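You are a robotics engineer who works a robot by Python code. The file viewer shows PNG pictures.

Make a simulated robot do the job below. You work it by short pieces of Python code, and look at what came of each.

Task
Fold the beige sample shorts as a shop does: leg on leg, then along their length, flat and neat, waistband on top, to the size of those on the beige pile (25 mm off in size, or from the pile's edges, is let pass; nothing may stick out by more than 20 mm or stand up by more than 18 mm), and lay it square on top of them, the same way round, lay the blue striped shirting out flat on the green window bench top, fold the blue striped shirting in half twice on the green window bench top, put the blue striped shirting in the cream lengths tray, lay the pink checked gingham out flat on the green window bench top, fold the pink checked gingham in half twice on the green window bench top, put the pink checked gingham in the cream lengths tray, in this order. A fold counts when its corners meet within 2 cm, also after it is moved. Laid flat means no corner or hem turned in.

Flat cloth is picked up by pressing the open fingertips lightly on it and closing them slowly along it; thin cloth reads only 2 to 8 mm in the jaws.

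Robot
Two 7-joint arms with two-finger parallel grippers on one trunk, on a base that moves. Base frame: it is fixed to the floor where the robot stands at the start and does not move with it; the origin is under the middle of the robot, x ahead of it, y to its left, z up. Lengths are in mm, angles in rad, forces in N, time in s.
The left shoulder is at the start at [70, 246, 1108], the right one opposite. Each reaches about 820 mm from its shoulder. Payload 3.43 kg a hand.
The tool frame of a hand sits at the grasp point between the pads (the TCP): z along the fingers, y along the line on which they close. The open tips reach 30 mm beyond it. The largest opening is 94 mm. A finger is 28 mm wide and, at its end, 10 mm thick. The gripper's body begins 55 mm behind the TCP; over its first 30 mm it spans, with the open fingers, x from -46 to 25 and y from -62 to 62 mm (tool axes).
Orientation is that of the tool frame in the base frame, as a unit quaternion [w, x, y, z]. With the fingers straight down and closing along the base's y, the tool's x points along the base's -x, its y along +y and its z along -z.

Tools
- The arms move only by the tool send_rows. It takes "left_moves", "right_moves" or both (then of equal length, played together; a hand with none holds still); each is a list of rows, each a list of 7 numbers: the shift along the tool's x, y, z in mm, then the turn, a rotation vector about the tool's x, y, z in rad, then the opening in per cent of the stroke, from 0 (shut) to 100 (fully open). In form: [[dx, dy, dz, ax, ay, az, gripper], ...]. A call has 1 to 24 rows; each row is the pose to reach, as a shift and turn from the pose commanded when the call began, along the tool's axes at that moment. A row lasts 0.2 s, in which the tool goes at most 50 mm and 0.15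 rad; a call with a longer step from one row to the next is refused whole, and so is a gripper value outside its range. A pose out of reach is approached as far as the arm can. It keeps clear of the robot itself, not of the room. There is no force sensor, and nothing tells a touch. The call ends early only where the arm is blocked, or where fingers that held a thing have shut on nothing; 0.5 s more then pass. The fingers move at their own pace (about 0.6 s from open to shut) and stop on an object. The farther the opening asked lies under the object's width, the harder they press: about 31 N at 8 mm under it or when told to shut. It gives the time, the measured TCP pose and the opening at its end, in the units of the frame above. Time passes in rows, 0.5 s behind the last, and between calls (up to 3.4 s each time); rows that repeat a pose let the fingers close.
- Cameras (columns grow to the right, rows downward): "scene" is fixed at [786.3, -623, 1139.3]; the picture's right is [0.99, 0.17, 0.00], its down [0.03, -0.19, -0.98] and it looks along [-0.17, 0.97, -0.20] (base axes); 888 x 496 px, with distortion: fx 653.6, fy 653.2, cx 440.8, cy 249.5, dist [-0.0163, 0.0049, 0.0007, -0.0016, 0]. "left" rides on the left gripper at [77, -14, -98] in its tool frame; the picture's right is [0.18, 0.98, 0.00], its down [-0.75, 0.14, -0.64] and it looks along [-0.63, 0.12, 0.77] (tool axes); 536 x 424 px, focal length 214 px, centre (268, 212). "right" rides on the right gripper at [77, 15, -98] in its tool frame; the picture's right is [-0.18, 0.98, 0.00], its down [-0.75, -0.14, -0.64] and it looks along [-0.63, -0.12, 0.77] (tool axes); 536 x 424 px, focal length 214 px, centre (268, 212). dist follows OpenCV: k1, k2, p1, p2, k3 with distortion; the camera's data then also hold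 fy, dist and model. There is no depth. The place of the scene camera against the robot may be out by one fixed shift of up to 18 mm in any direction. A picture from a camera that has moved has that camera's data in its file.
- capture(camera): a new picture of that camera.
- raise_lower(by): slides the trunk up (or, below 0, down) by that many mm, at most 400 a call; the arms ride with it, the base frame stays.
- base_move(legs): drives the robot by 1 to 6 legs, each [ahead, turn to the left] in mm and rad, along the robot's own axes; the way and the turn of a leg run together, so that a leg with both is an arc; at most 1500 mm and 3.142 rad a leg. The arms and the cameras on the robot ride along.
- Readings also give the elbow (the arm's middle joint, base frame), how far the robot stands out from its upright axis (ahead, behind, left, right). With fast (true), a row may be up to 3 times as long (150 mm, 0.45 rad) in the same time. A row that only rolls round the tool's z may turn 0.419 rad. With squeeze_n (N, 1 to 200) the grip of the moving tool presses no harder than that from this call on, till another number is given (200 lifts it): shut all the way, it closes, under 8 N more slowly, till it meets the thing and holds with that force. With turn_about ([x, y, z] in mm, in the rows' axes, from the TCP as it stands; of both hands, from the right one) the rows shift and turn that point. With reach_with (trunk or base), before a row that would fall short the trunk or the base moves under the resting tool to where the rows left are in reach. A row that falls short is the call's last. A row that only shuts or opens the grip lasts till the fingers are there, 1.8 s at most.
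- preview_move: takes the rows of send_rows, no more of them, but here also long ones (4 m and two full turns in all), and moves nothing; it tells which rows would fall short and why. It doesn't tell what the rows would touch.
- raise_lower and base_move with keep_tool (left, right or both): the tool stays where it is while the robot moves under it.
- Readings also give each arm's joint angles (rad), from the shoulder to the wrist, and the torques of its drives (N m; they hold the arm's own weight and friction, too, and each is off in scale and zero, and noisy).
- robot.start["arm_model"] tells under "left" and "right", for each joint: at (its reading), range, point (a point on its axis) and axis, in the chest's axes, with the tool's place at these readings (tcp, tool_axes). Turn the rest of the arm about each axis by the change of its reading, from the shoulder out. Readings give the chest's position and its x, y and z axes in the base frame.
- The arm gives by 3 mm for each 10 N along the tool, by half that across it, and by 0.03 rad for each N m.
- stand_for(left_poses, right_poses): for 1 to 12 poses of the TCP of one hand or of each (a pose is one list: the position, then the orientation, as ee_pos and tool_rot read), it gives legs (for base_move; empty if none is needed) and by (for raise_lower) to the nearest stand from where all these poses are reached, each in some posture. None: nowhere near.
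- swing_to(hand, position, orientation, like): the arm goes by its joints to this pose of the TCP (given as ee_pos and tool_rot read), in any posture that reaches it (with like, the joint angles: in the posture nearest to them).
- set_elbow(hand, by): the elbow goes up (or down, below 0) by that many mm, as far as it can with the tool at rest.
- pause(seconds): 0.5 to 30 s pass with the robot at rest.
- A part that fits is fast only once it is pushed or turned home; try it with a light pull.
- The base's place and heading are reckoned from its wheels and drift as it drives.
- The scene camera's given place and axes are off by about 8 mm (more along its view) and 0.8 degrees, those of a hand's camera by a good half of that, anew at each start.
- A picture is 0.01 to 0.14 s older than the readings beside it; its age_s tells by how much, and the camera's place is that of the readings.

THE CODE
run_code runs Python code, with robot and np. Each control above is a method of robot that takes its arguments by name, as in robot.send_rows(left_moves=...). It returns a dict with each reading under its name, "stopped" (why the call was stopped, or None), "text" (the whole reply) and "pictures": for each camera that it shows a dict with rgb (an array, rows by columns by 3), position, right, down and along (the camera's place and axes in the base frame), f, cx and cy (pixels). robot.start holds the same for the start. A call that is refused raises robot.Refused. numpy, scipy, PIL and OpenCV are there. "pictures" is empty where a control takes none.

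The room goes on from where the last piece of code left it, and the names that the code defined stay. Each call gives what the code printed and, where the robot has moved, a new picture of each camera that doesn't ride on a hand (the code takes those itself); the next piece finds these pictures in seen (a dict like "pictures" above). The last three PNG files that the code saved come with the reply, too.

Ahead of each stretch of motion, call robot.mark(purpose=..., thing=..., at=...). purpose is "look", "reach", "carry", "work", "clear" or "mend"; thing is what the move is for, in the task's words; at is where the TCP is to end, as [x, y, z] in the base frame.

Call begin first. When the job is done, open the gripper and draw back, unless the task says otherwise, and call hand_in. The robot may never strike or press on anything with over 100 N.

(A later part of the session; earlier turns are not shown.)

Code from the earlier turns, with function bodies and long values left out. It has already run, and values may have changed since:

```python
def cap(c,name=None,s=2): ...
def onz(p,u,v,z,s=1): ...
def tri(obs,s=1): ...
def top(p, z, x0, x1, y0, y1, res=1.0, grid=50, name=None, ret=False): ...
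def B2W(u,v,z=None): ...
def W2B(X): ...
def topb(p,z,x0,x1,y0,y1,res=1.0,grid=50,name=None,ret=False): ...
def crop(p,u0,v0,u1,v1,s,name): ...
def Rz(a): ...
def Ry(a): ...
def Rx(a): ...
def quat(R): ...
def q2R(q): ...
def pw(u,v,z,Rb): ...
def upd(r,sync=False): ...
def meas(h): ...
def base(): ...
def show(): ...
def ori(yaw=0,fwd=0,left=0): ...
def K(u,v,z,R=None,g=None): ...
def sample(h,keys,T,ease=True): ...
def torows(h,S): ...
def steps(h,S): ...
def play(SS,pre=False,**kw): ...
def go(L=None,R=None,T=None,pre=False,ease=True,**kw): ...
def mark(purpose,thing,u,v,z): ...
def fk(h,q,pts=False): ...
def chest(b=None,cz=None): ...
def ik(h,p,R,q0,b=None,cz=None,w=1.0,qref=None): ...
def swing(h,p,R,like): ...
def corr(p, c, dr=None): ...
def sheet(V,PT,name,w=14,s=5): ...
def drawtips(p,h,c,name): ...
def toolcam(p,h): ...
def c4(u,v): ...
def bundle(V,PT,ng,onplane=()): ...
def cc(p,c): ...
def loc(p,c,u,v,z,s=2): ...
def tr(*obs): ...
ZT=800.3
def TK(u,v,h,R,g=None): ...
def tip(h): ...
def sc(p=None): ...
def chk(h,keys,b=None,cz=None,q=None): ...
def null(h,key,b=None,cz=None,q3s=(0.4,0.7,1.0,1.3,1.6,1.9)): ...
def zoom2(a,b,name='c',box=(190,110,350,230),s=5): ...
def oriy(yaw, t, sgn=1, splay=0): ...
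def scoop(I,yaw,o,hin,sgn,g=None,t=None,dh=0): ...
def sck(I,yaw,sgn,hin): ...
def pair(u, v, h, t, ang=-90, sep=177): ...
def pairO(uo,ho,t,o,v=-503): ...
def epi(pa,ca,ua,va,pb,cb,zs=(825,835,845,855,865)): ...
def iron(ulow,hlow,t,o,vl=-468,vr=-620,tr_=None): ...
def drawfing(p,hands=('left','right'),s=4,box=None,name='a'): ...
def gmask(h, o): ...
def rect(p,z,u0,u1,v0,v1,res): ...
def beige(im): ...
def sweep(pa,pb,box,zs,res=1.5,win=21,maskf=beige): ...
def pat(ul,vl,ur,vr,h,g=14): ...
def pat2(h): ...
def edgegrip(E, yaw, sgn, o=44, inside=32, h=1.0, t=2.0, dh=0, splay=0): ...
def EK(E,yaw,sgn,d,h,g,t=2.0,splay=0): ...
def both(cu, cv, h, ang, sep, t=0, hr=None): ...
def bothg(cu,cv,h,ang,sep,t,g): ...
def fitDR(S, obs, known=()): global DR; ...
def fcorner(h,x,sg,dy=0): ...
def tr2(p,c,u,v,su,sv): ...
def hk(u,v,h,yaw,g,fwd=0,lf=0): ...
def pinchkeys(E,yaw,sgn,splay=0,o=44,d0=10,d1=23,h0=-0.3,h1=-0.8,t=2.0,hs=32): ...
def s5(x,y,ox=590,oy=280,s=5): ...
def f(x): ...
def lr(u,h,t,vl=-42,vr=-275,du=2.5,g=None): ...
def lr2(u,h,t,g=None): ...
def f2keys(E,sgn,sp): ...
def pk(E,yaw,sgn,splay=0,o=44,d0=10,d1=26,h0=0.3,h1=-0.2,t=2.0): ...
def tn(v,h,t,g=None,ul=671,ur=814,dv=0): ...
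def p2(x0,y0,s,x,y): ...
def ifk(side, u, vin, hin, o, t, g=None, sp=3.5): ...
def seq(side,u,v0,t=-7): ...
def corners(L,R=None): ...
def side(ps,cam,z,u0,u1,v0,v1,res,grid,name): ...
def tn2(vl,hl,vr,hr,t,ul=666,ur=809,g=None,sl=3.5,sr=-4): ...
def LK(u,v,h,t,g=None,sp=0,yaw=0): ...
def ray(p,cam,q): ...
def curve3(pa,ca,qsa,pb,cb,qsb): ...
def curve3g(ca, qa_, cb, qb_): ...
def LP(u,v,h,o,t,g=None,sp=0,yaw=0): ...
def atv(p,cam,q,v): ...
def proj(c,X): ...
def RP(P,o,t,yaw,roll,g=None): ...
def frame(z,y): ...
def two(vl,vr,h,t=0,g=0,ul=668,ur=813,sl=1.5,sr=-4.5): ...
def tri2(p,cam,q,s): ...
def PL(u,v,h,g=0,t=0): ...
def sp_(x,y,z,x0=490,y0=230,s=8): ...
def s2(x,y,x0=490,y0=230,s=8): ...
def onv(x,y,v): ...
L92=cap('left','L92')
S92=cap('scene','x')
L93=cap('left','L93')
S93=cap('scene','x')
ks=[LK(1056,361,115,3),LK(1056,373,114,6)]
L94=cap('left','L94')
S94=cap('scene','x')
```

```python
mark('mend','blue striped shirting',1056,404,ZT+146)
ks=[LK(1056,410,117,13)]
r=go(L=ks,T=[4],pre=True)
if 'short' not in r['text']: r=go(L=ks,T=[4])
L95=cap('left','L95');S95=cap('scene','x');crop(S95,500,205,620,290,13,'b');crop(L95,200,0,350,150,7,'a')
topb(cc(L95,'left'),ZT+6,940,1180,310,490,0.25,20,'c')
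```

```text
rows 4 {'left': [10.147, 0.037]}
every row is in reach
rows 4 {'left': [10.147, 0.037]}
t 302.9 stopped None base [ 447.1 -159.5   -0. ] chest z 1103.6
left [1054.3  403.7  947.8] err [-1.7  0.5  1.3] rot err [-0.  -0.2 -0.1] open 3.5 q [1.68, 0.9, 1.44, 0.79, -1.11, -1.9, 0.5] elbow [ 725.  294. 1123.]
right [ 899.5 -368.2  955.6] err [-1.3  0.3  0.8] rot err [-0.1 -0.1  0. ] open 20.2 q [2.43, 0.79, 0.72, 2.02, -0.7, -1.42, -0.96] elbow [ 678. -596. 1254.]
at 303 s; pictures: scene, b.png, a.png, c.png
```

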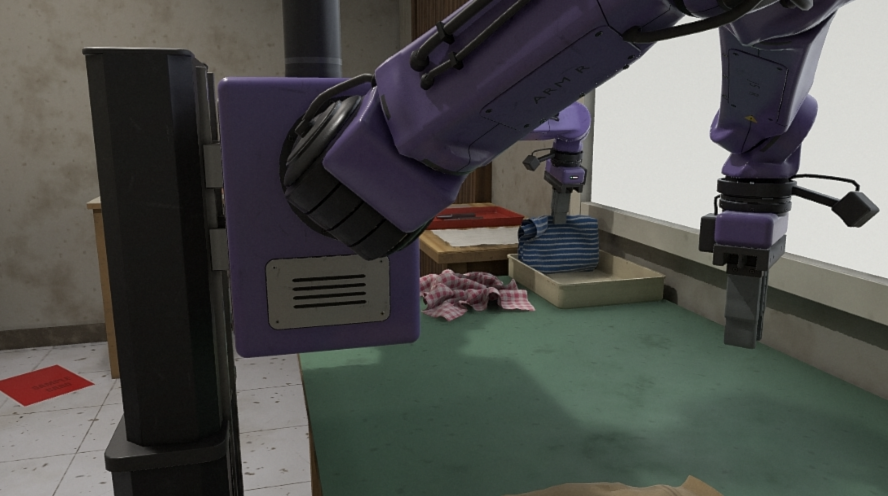

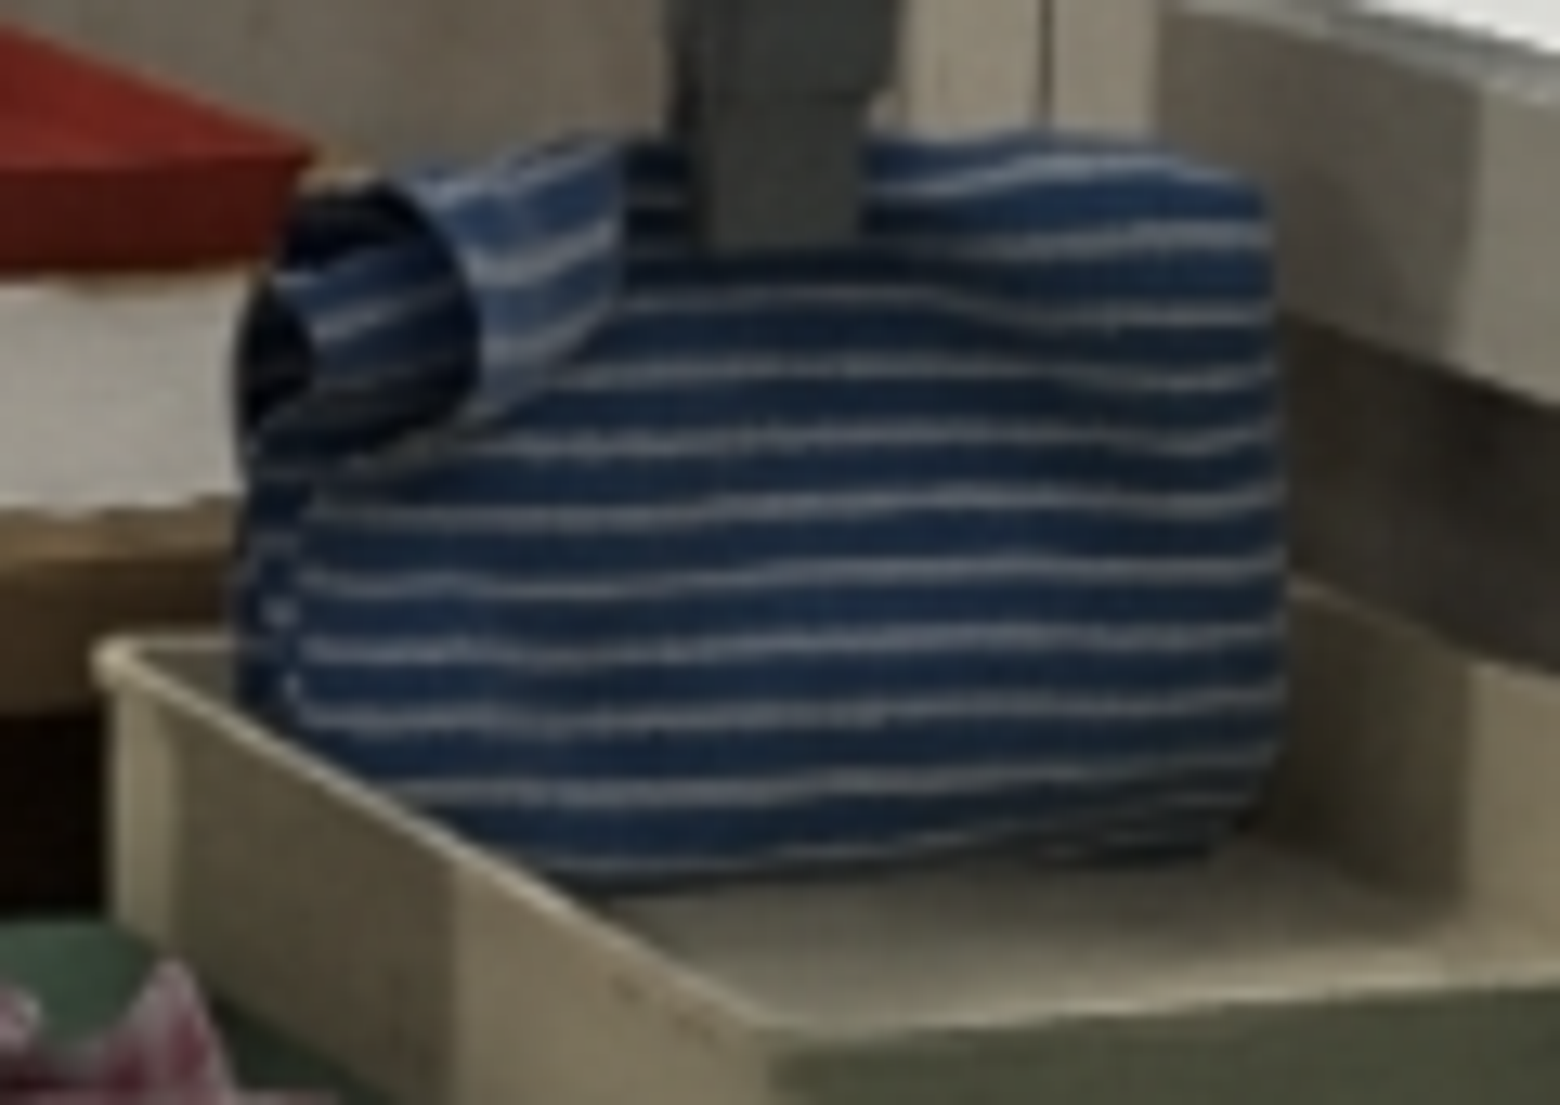

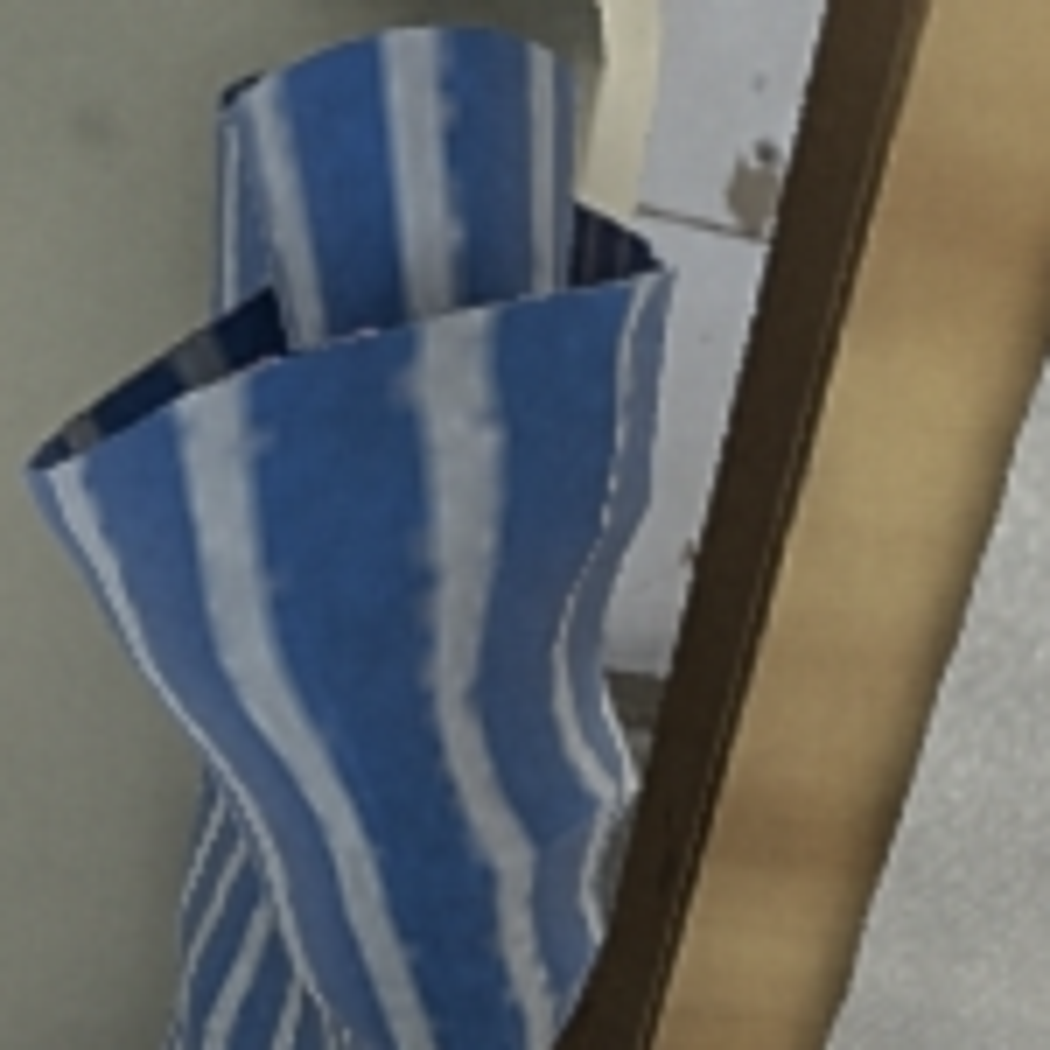

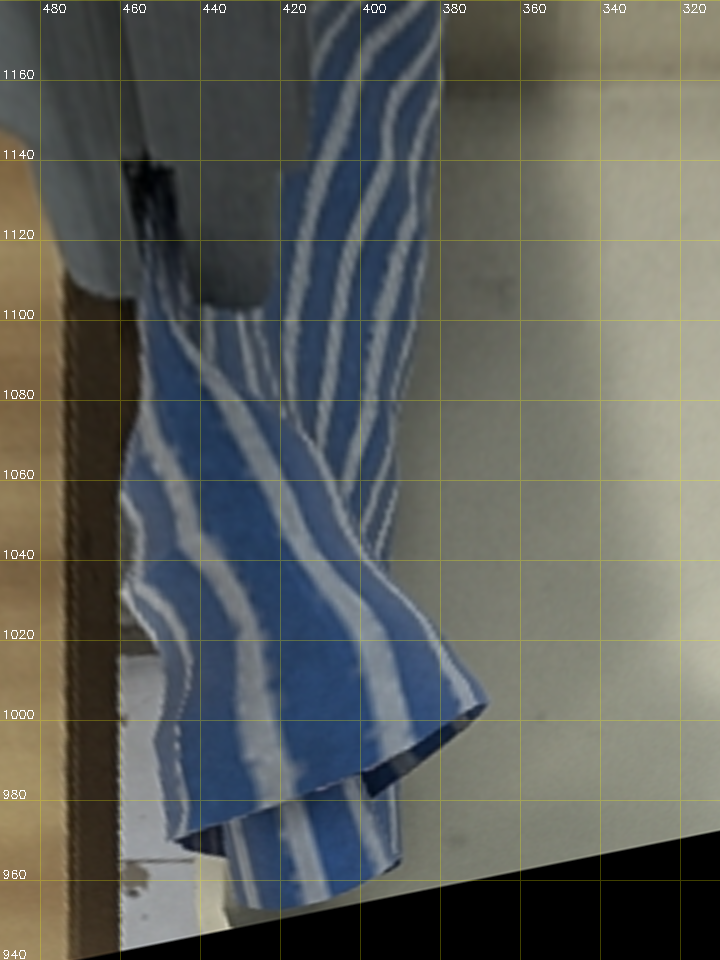

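```python
mark('mend','blue striped shirting',1056,358,ZT+92)
ks=[LK(1056,421,119,15),LK(1056,419,105,14),LK(1056,398,88,11),LK(1056,362,63,8)]
r=go(L=ks,T=[2,2,2,3],pre=True)
if 'short' not in r['text']: r=go(L=ks,T=[2,2,2,3])
L96=cap('left','L96');S96=cap('scene','x');crop(S96,500,205,620,290,13,'b');crop(L96,190,0,410,220,6,'a')
topb(cc(L96,'left'),ZT+8,940,1180,290,470,0.25,20,'c')
```

```text
rows 9 {'left': [16.199, 0.028]}
every row is in reach
rows 9 {'left': [16.199, 0.028]}
t 305.3 stopped None base [ 447.1 -159.5   -0. ] chest z 1101.0
left [1054.7  358.4  894.3] err [-1.3  0.6  1.3] rot err [-0.2 -0.1  0.1] open 3.5 q [1.61, 0.92, 1.42, 0.91, -1.06, -1.8, 0.57] elbow [ 721.  300. 1105.]
right [ 899.7 -368.3  955.3] err [-1.   0.1  0.5] rot err [-0.1 -0.1  0. ] open 20.2 q [2.43, 0.79, 0.72, 2.02, -0.7, -1.43, -0.96] elbow [ 677. -597. 1252.]
at 305 s; pictures: scene, b.png, a.png, c.png
```

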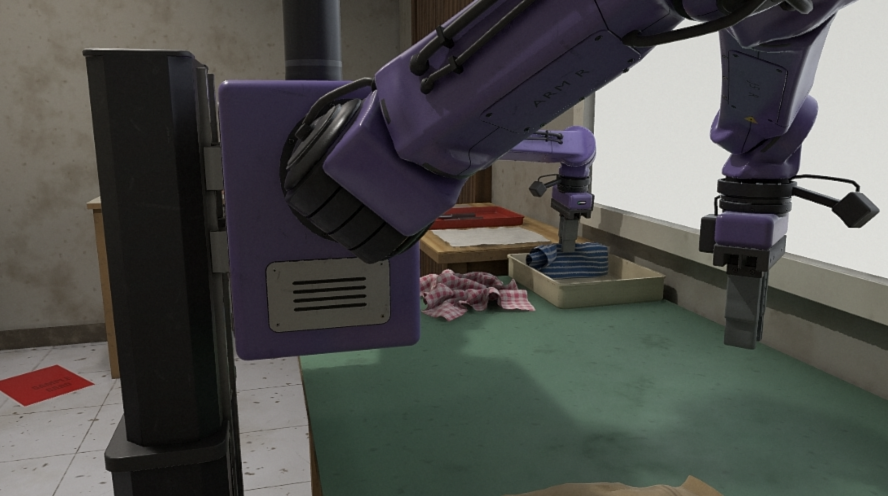

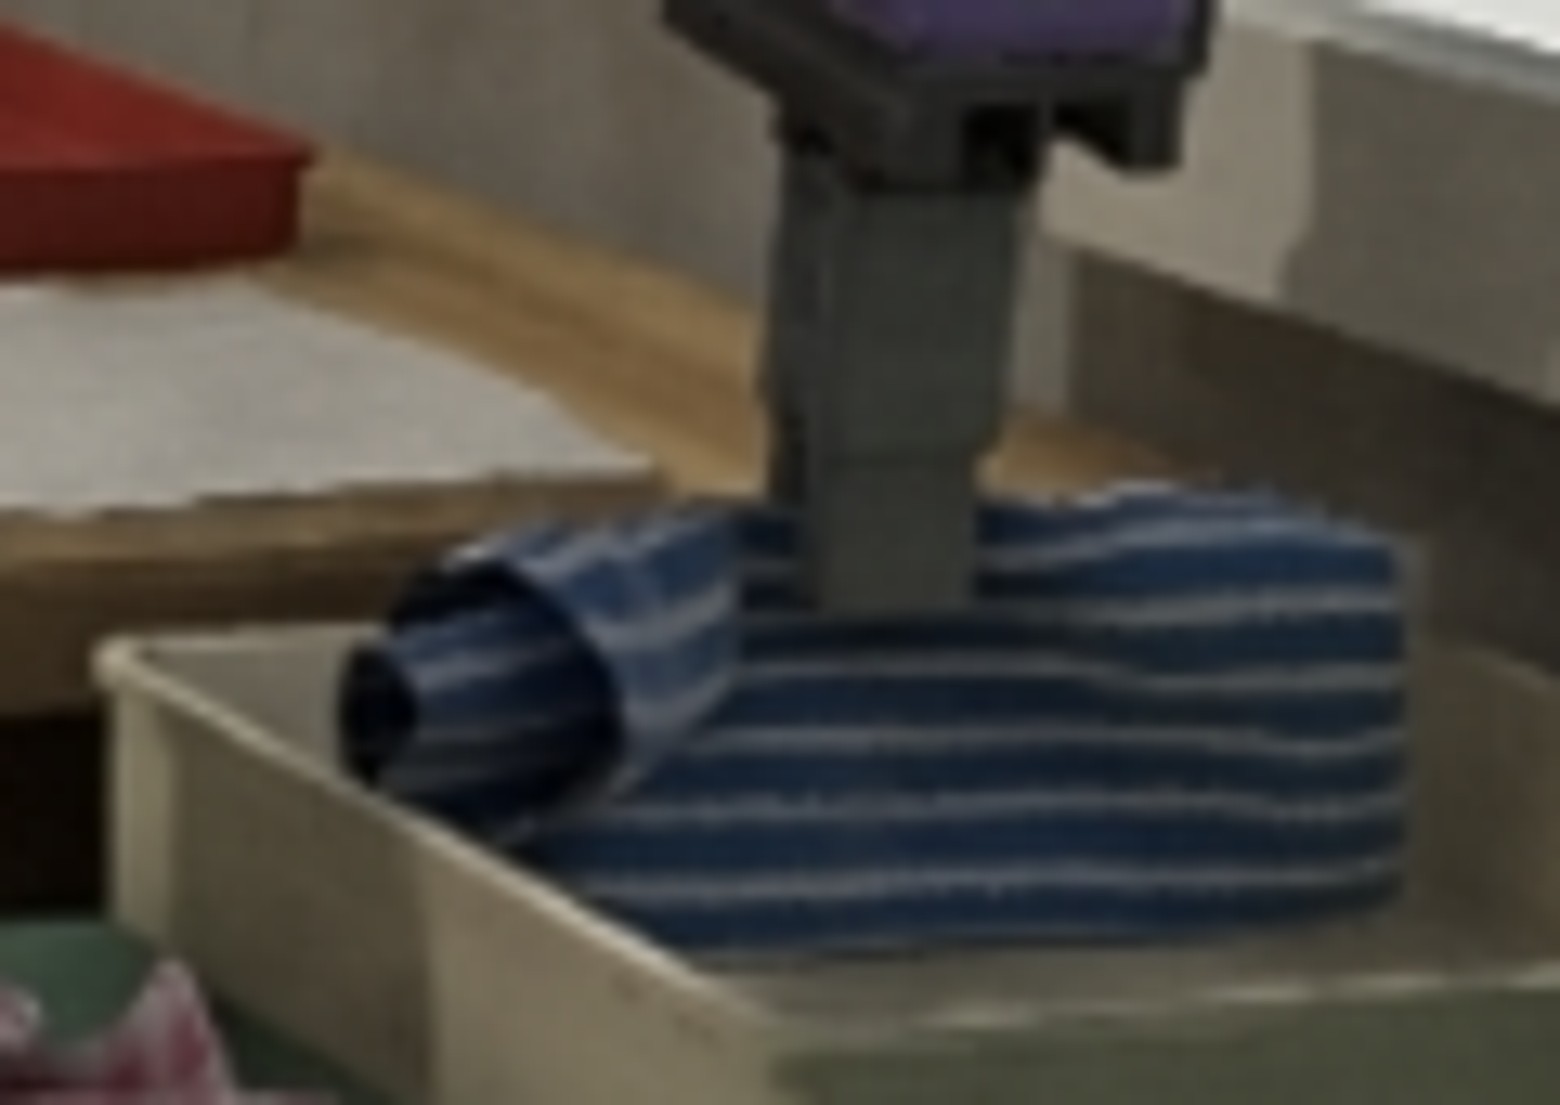

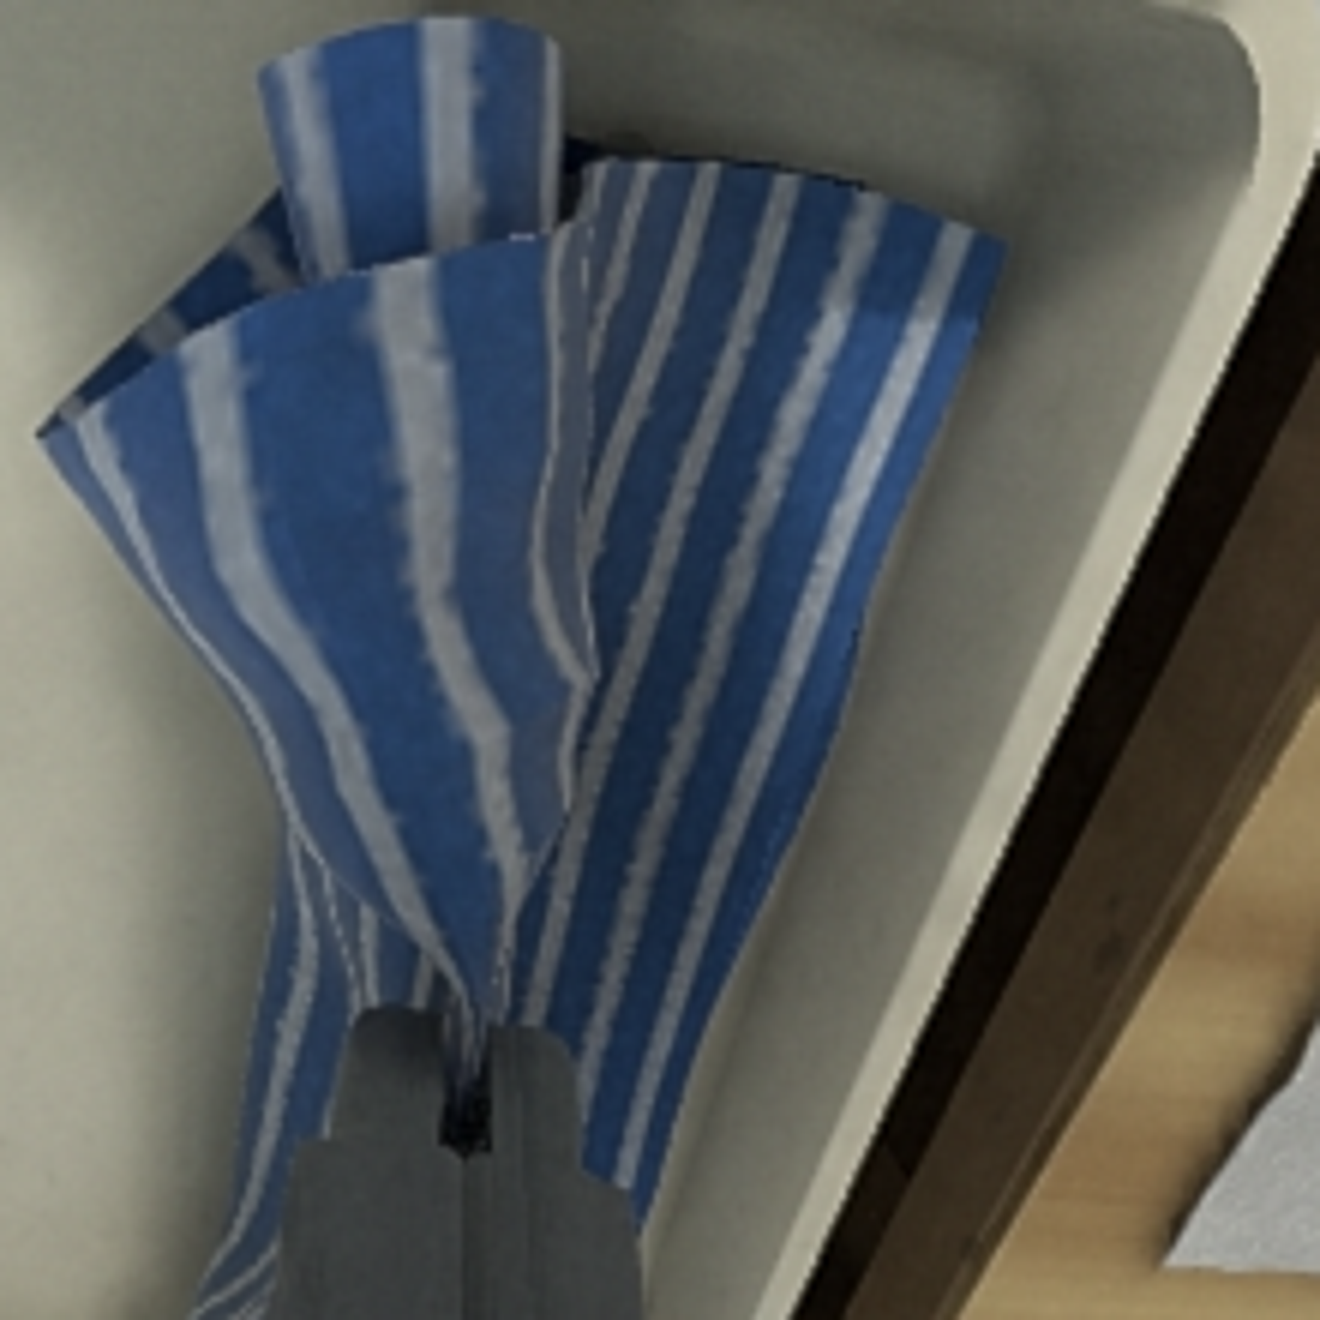

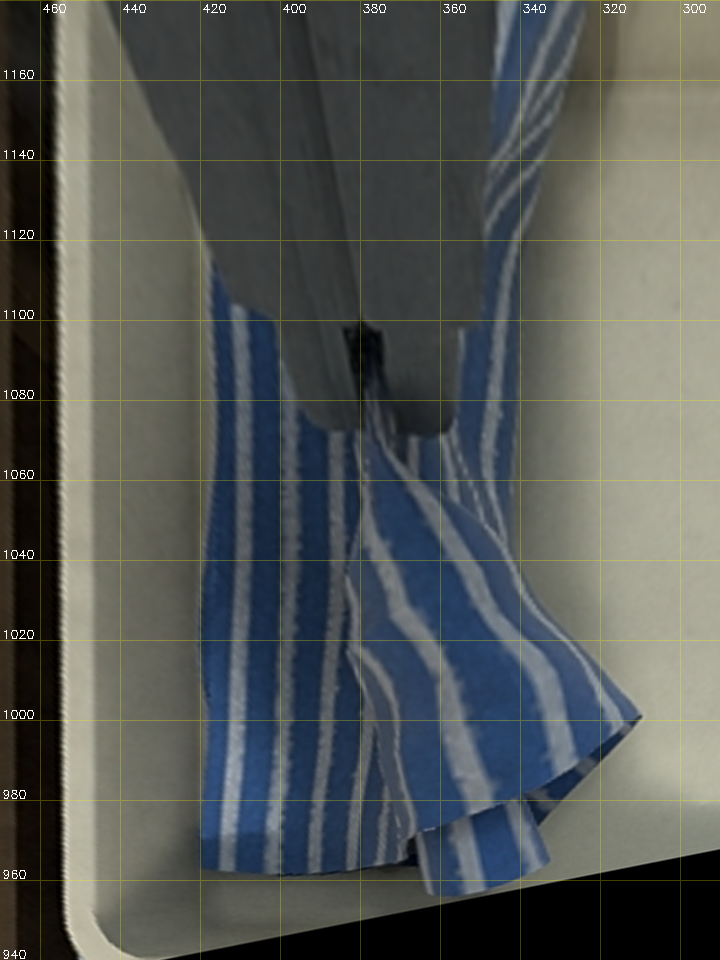

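```python
mark('carry','blue striped shirting',1056,308,ZT+46)
ks=[LK(1056,340,40,22),LK(1056,326,22,36)]
r=go(L=ks,T=[3,3],pre=True)
if 'short' not in r['text']: r=go(L=ks,T=[3,3])
L97=cap('left','L97');S97=cap('scene','x');crop(S97,500,205,680,310,9,'b')
topb(cc(L97,'left'),ZT+8,940,1180,250,450,0.25,20,'c')
```

```text
rows 6 {'left': [14.263, 0.092]}
every row is in reach
rows 6 {'left': [14.263, 0.092]}
t 307.1 stopped None base [ 447.1 -159.5   -0. ] chest z 1102.6
left [1054.7  308.3  848. ] err [-1.3 -0.1  1.4] rot err [ 0.2 -0.1  0. ] open 3.5 q [1.59, 0.8, 1.22, 1.17, -1.43, -1.84, 1.03] elbow [ 743.  276. 1097.]
right [ 899.5 -368.3  955.5] err [-1.3  0.1  0.7] rot err [-0.1 -0.1  0. ] open 20.2 q [2.42, 0.79, 0.72, 2.02, -0.7, -1.43, -0.96] elbow [ 678. -597. 1252.]
at 307 s; pictures: scene, x.png, b.png, c.png
```

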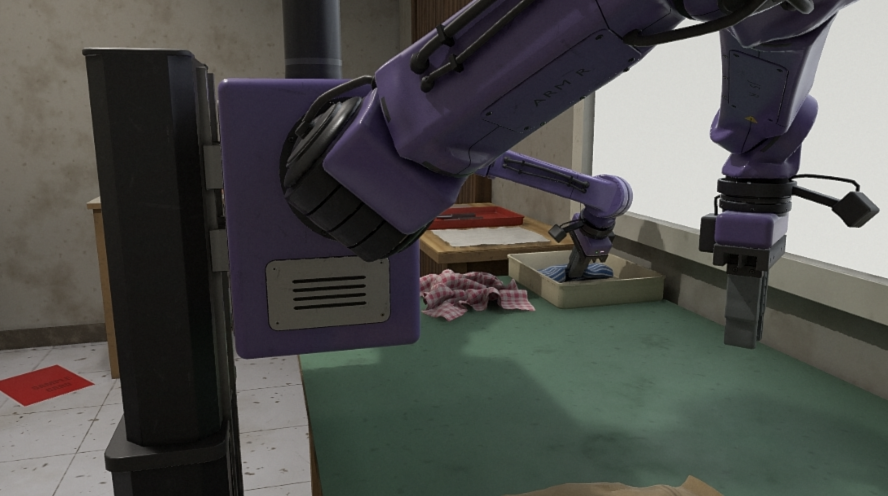

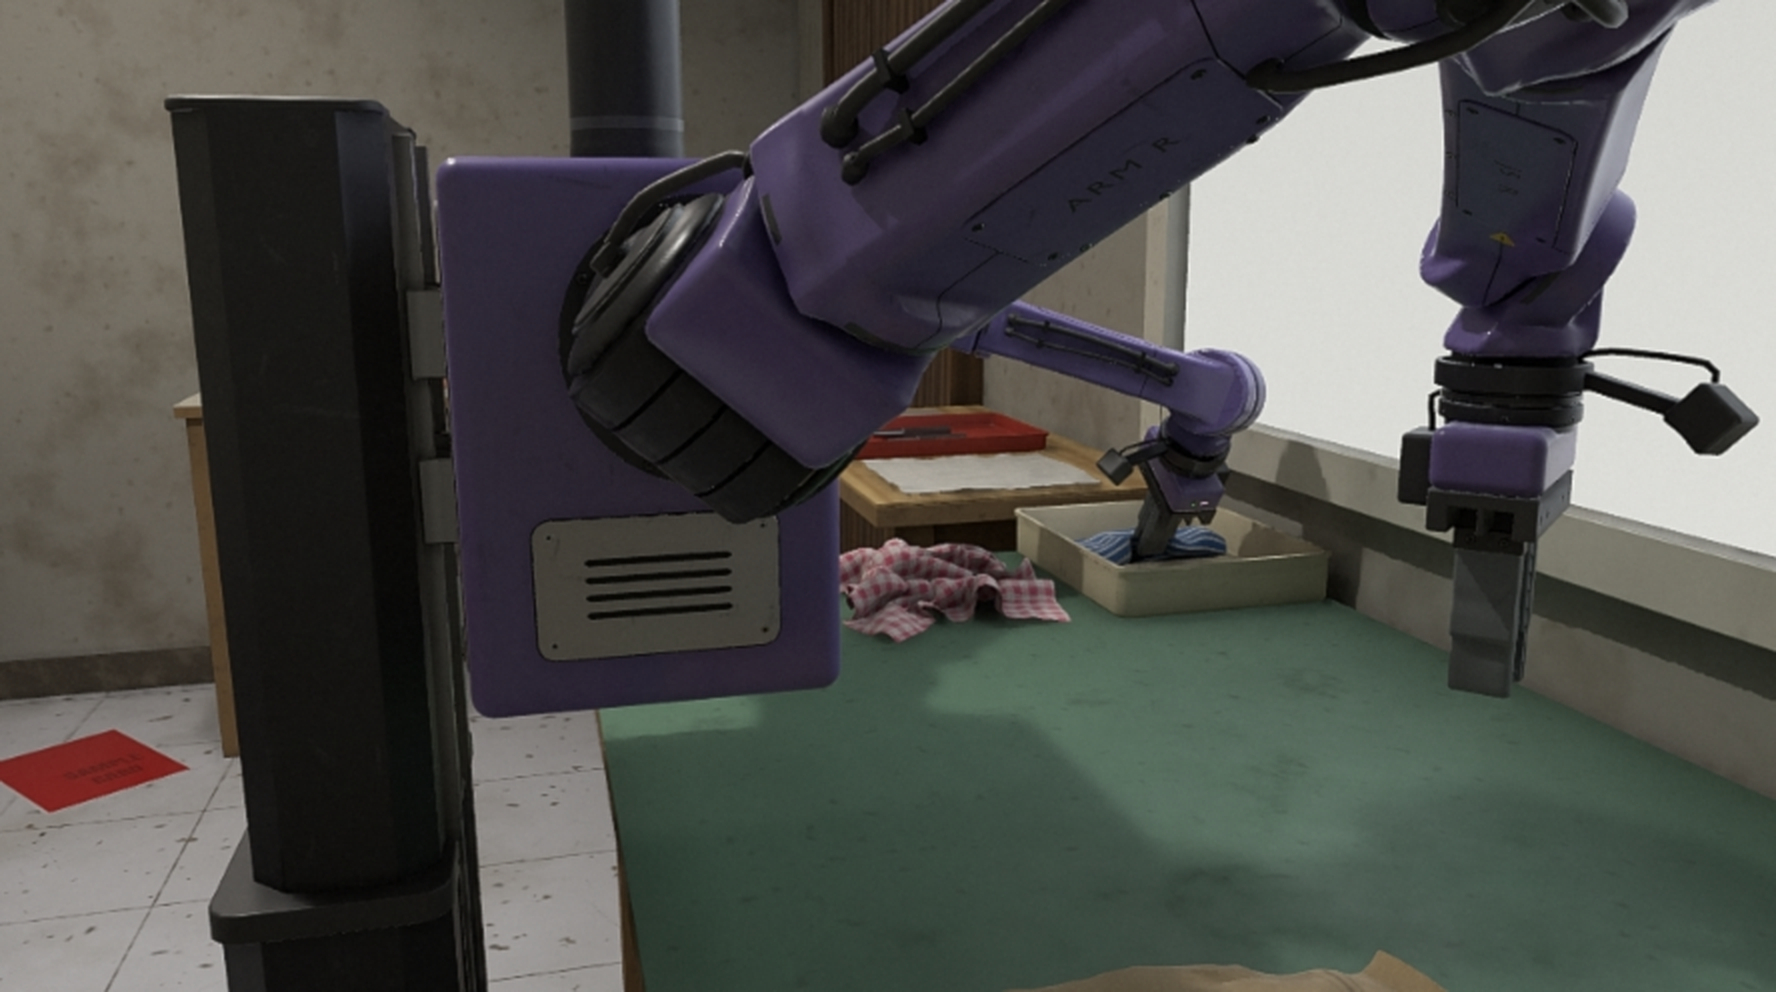

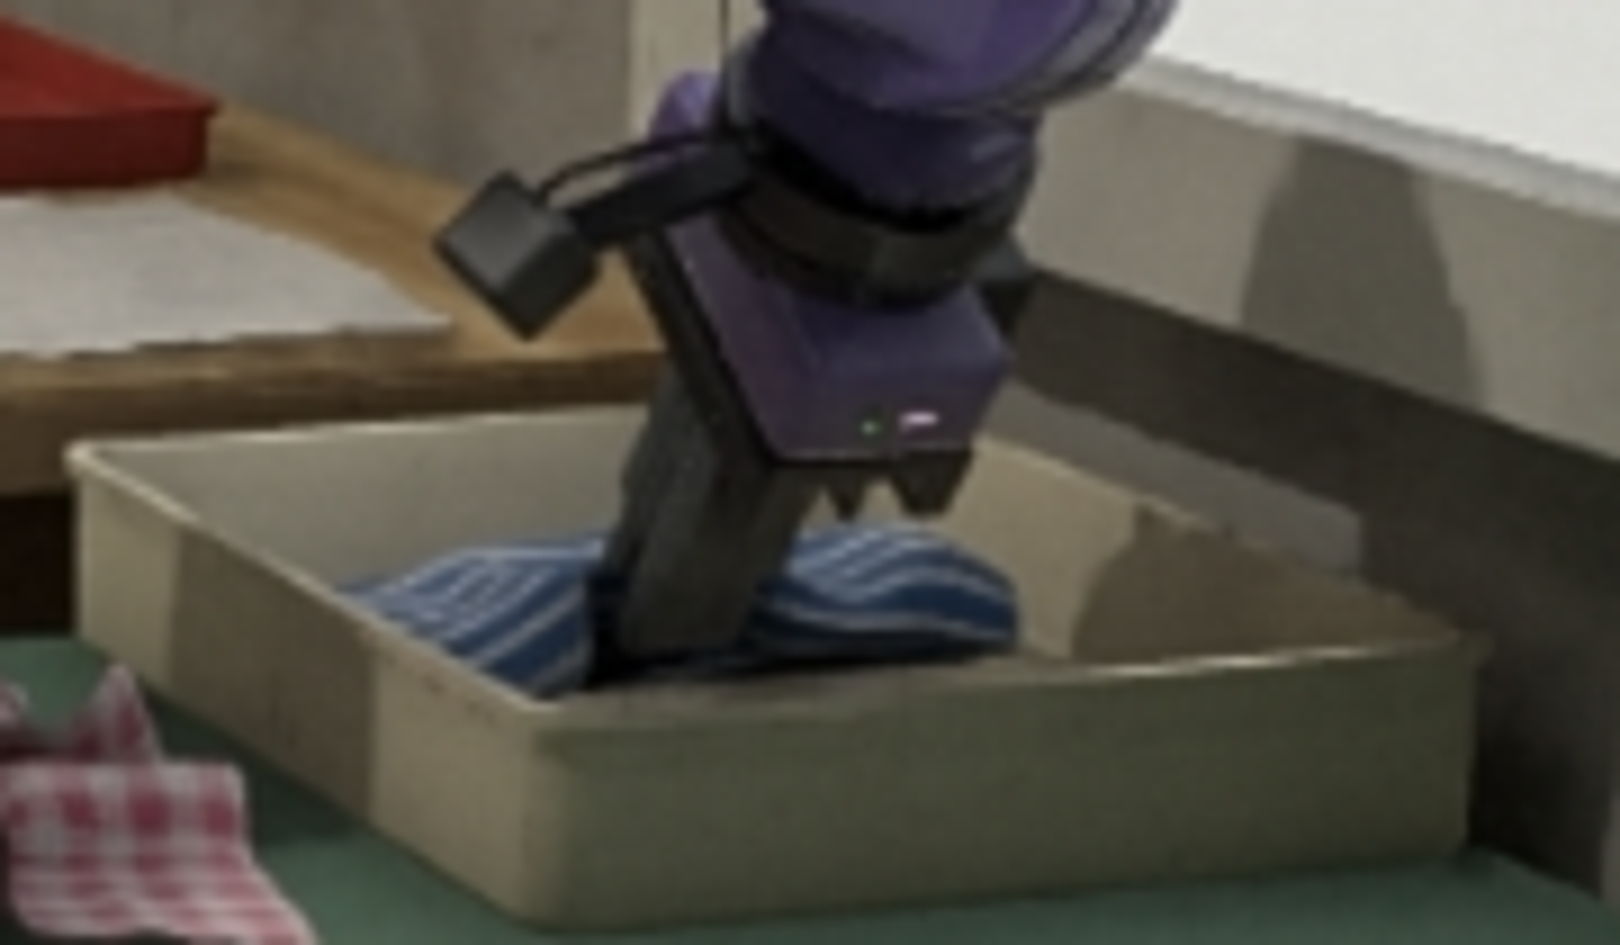

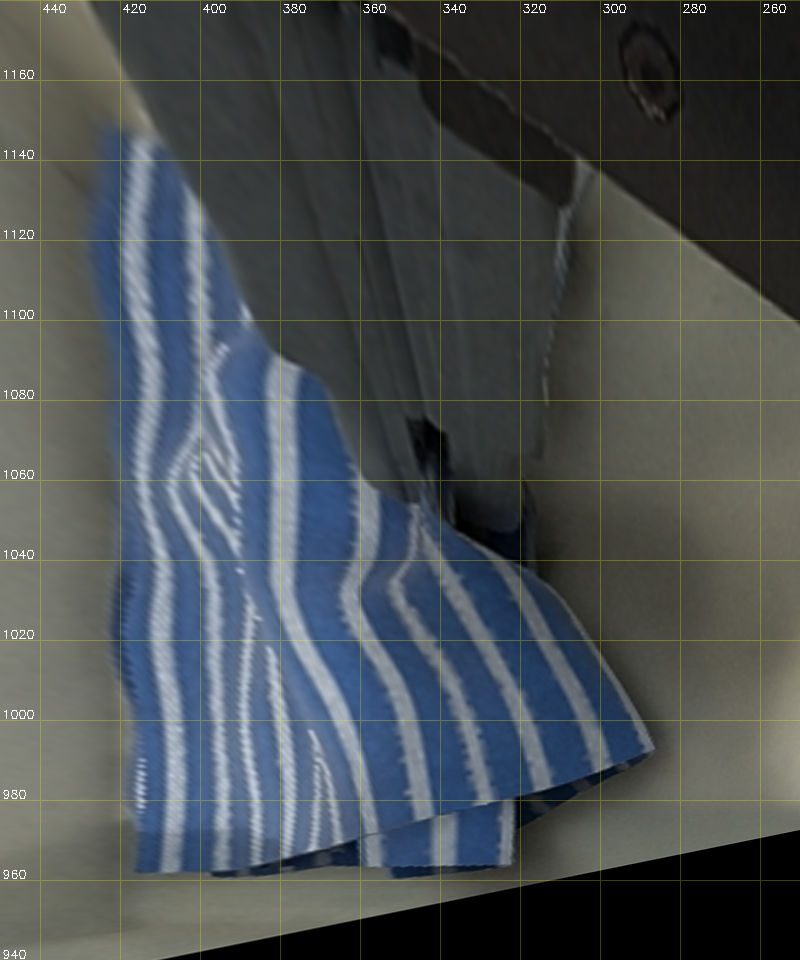

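```python
crop(L97,170,20,400,260,5,'a')
```

```text
at 307 s; pictures: a.png
```

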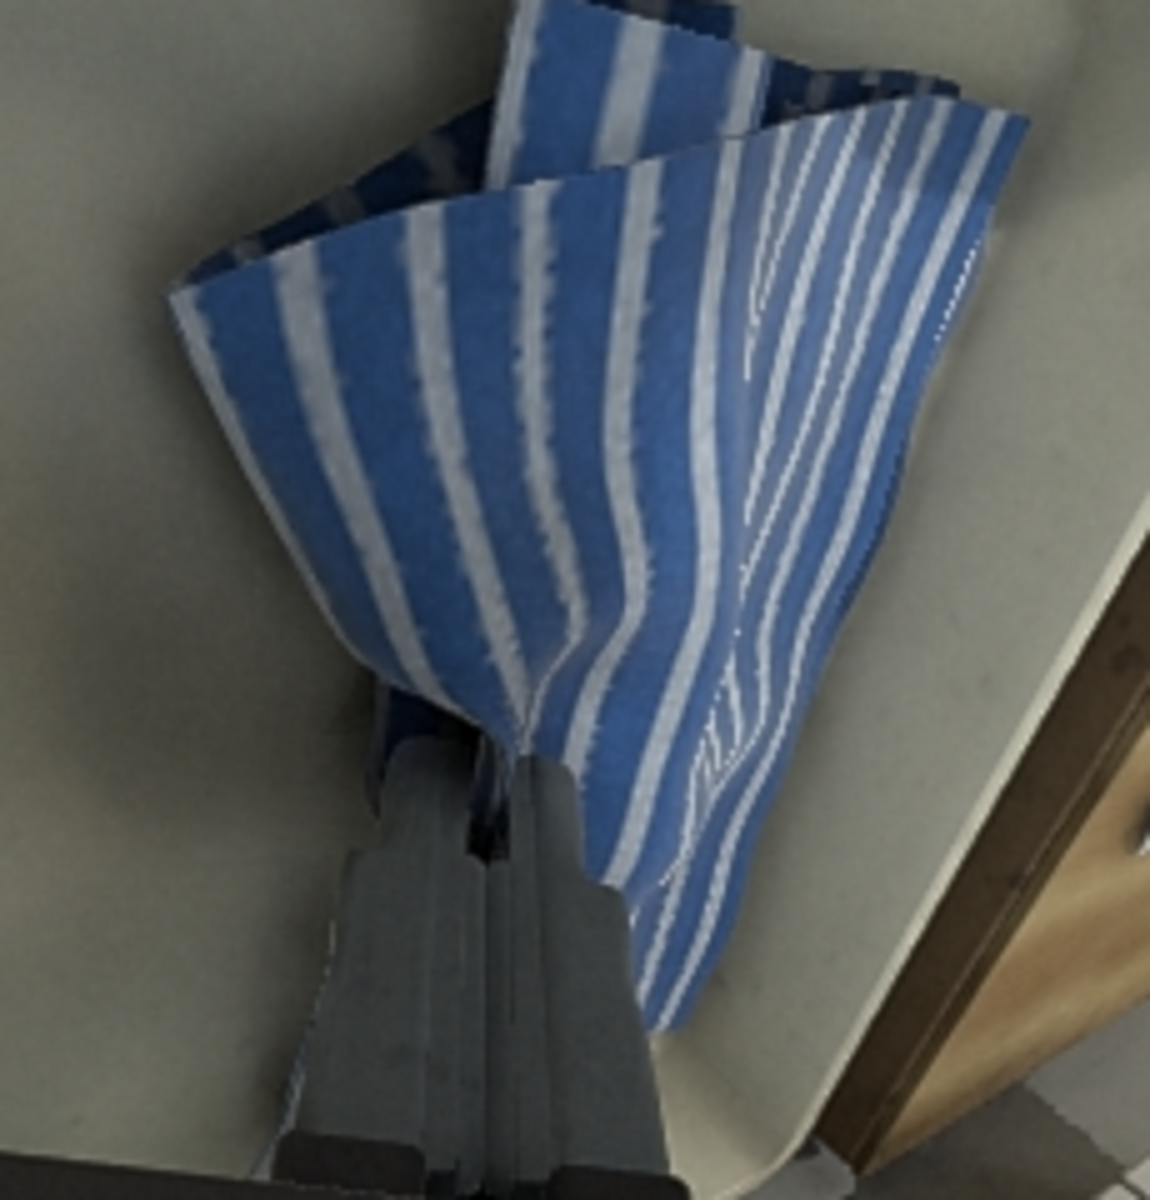

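```python
mark('carry','blue striped shirting',1056,295,ZT+47)
r=go(L=[LK(1056,309,21,28)],T=[3])
L98=cap('left','L98');S98=cap('scene','x');crop(S98,500,205,680,310,9,'b');crop(L98,170,0,420,260,5,'a')
topb(cc(L98,'left'),ZT+8,940,1180,250,450,0.25,20,'c')
```

```text
rows 3 {'left': [5.502, 0.057]}
t 308.1 stopped None base [ 447.1 -159.5   -0. ] chest z 1102.6
left [1054.4  295.4  849.1] err [-1.6  0.5  1.3] rot err [0.2 0.  0.1] open 3.5 q [1.6, 0.83, 1.26, 1.18, -1.34, -1.8, 0.97] elbow [ 738.  282. 1099.]
right [ 899.5 -368.3  955.5] err [-1.3  0.1  0.7] rot err [-0.1 -0.1  0. ] open 20.2 q [2.42, 0.79, 0.72, 2.02, -0.7, -1.43, -0.96] elbow [ 678. -597. 1252.]
at 308 s; pictures: scene, b.png, a.png, c.png
```

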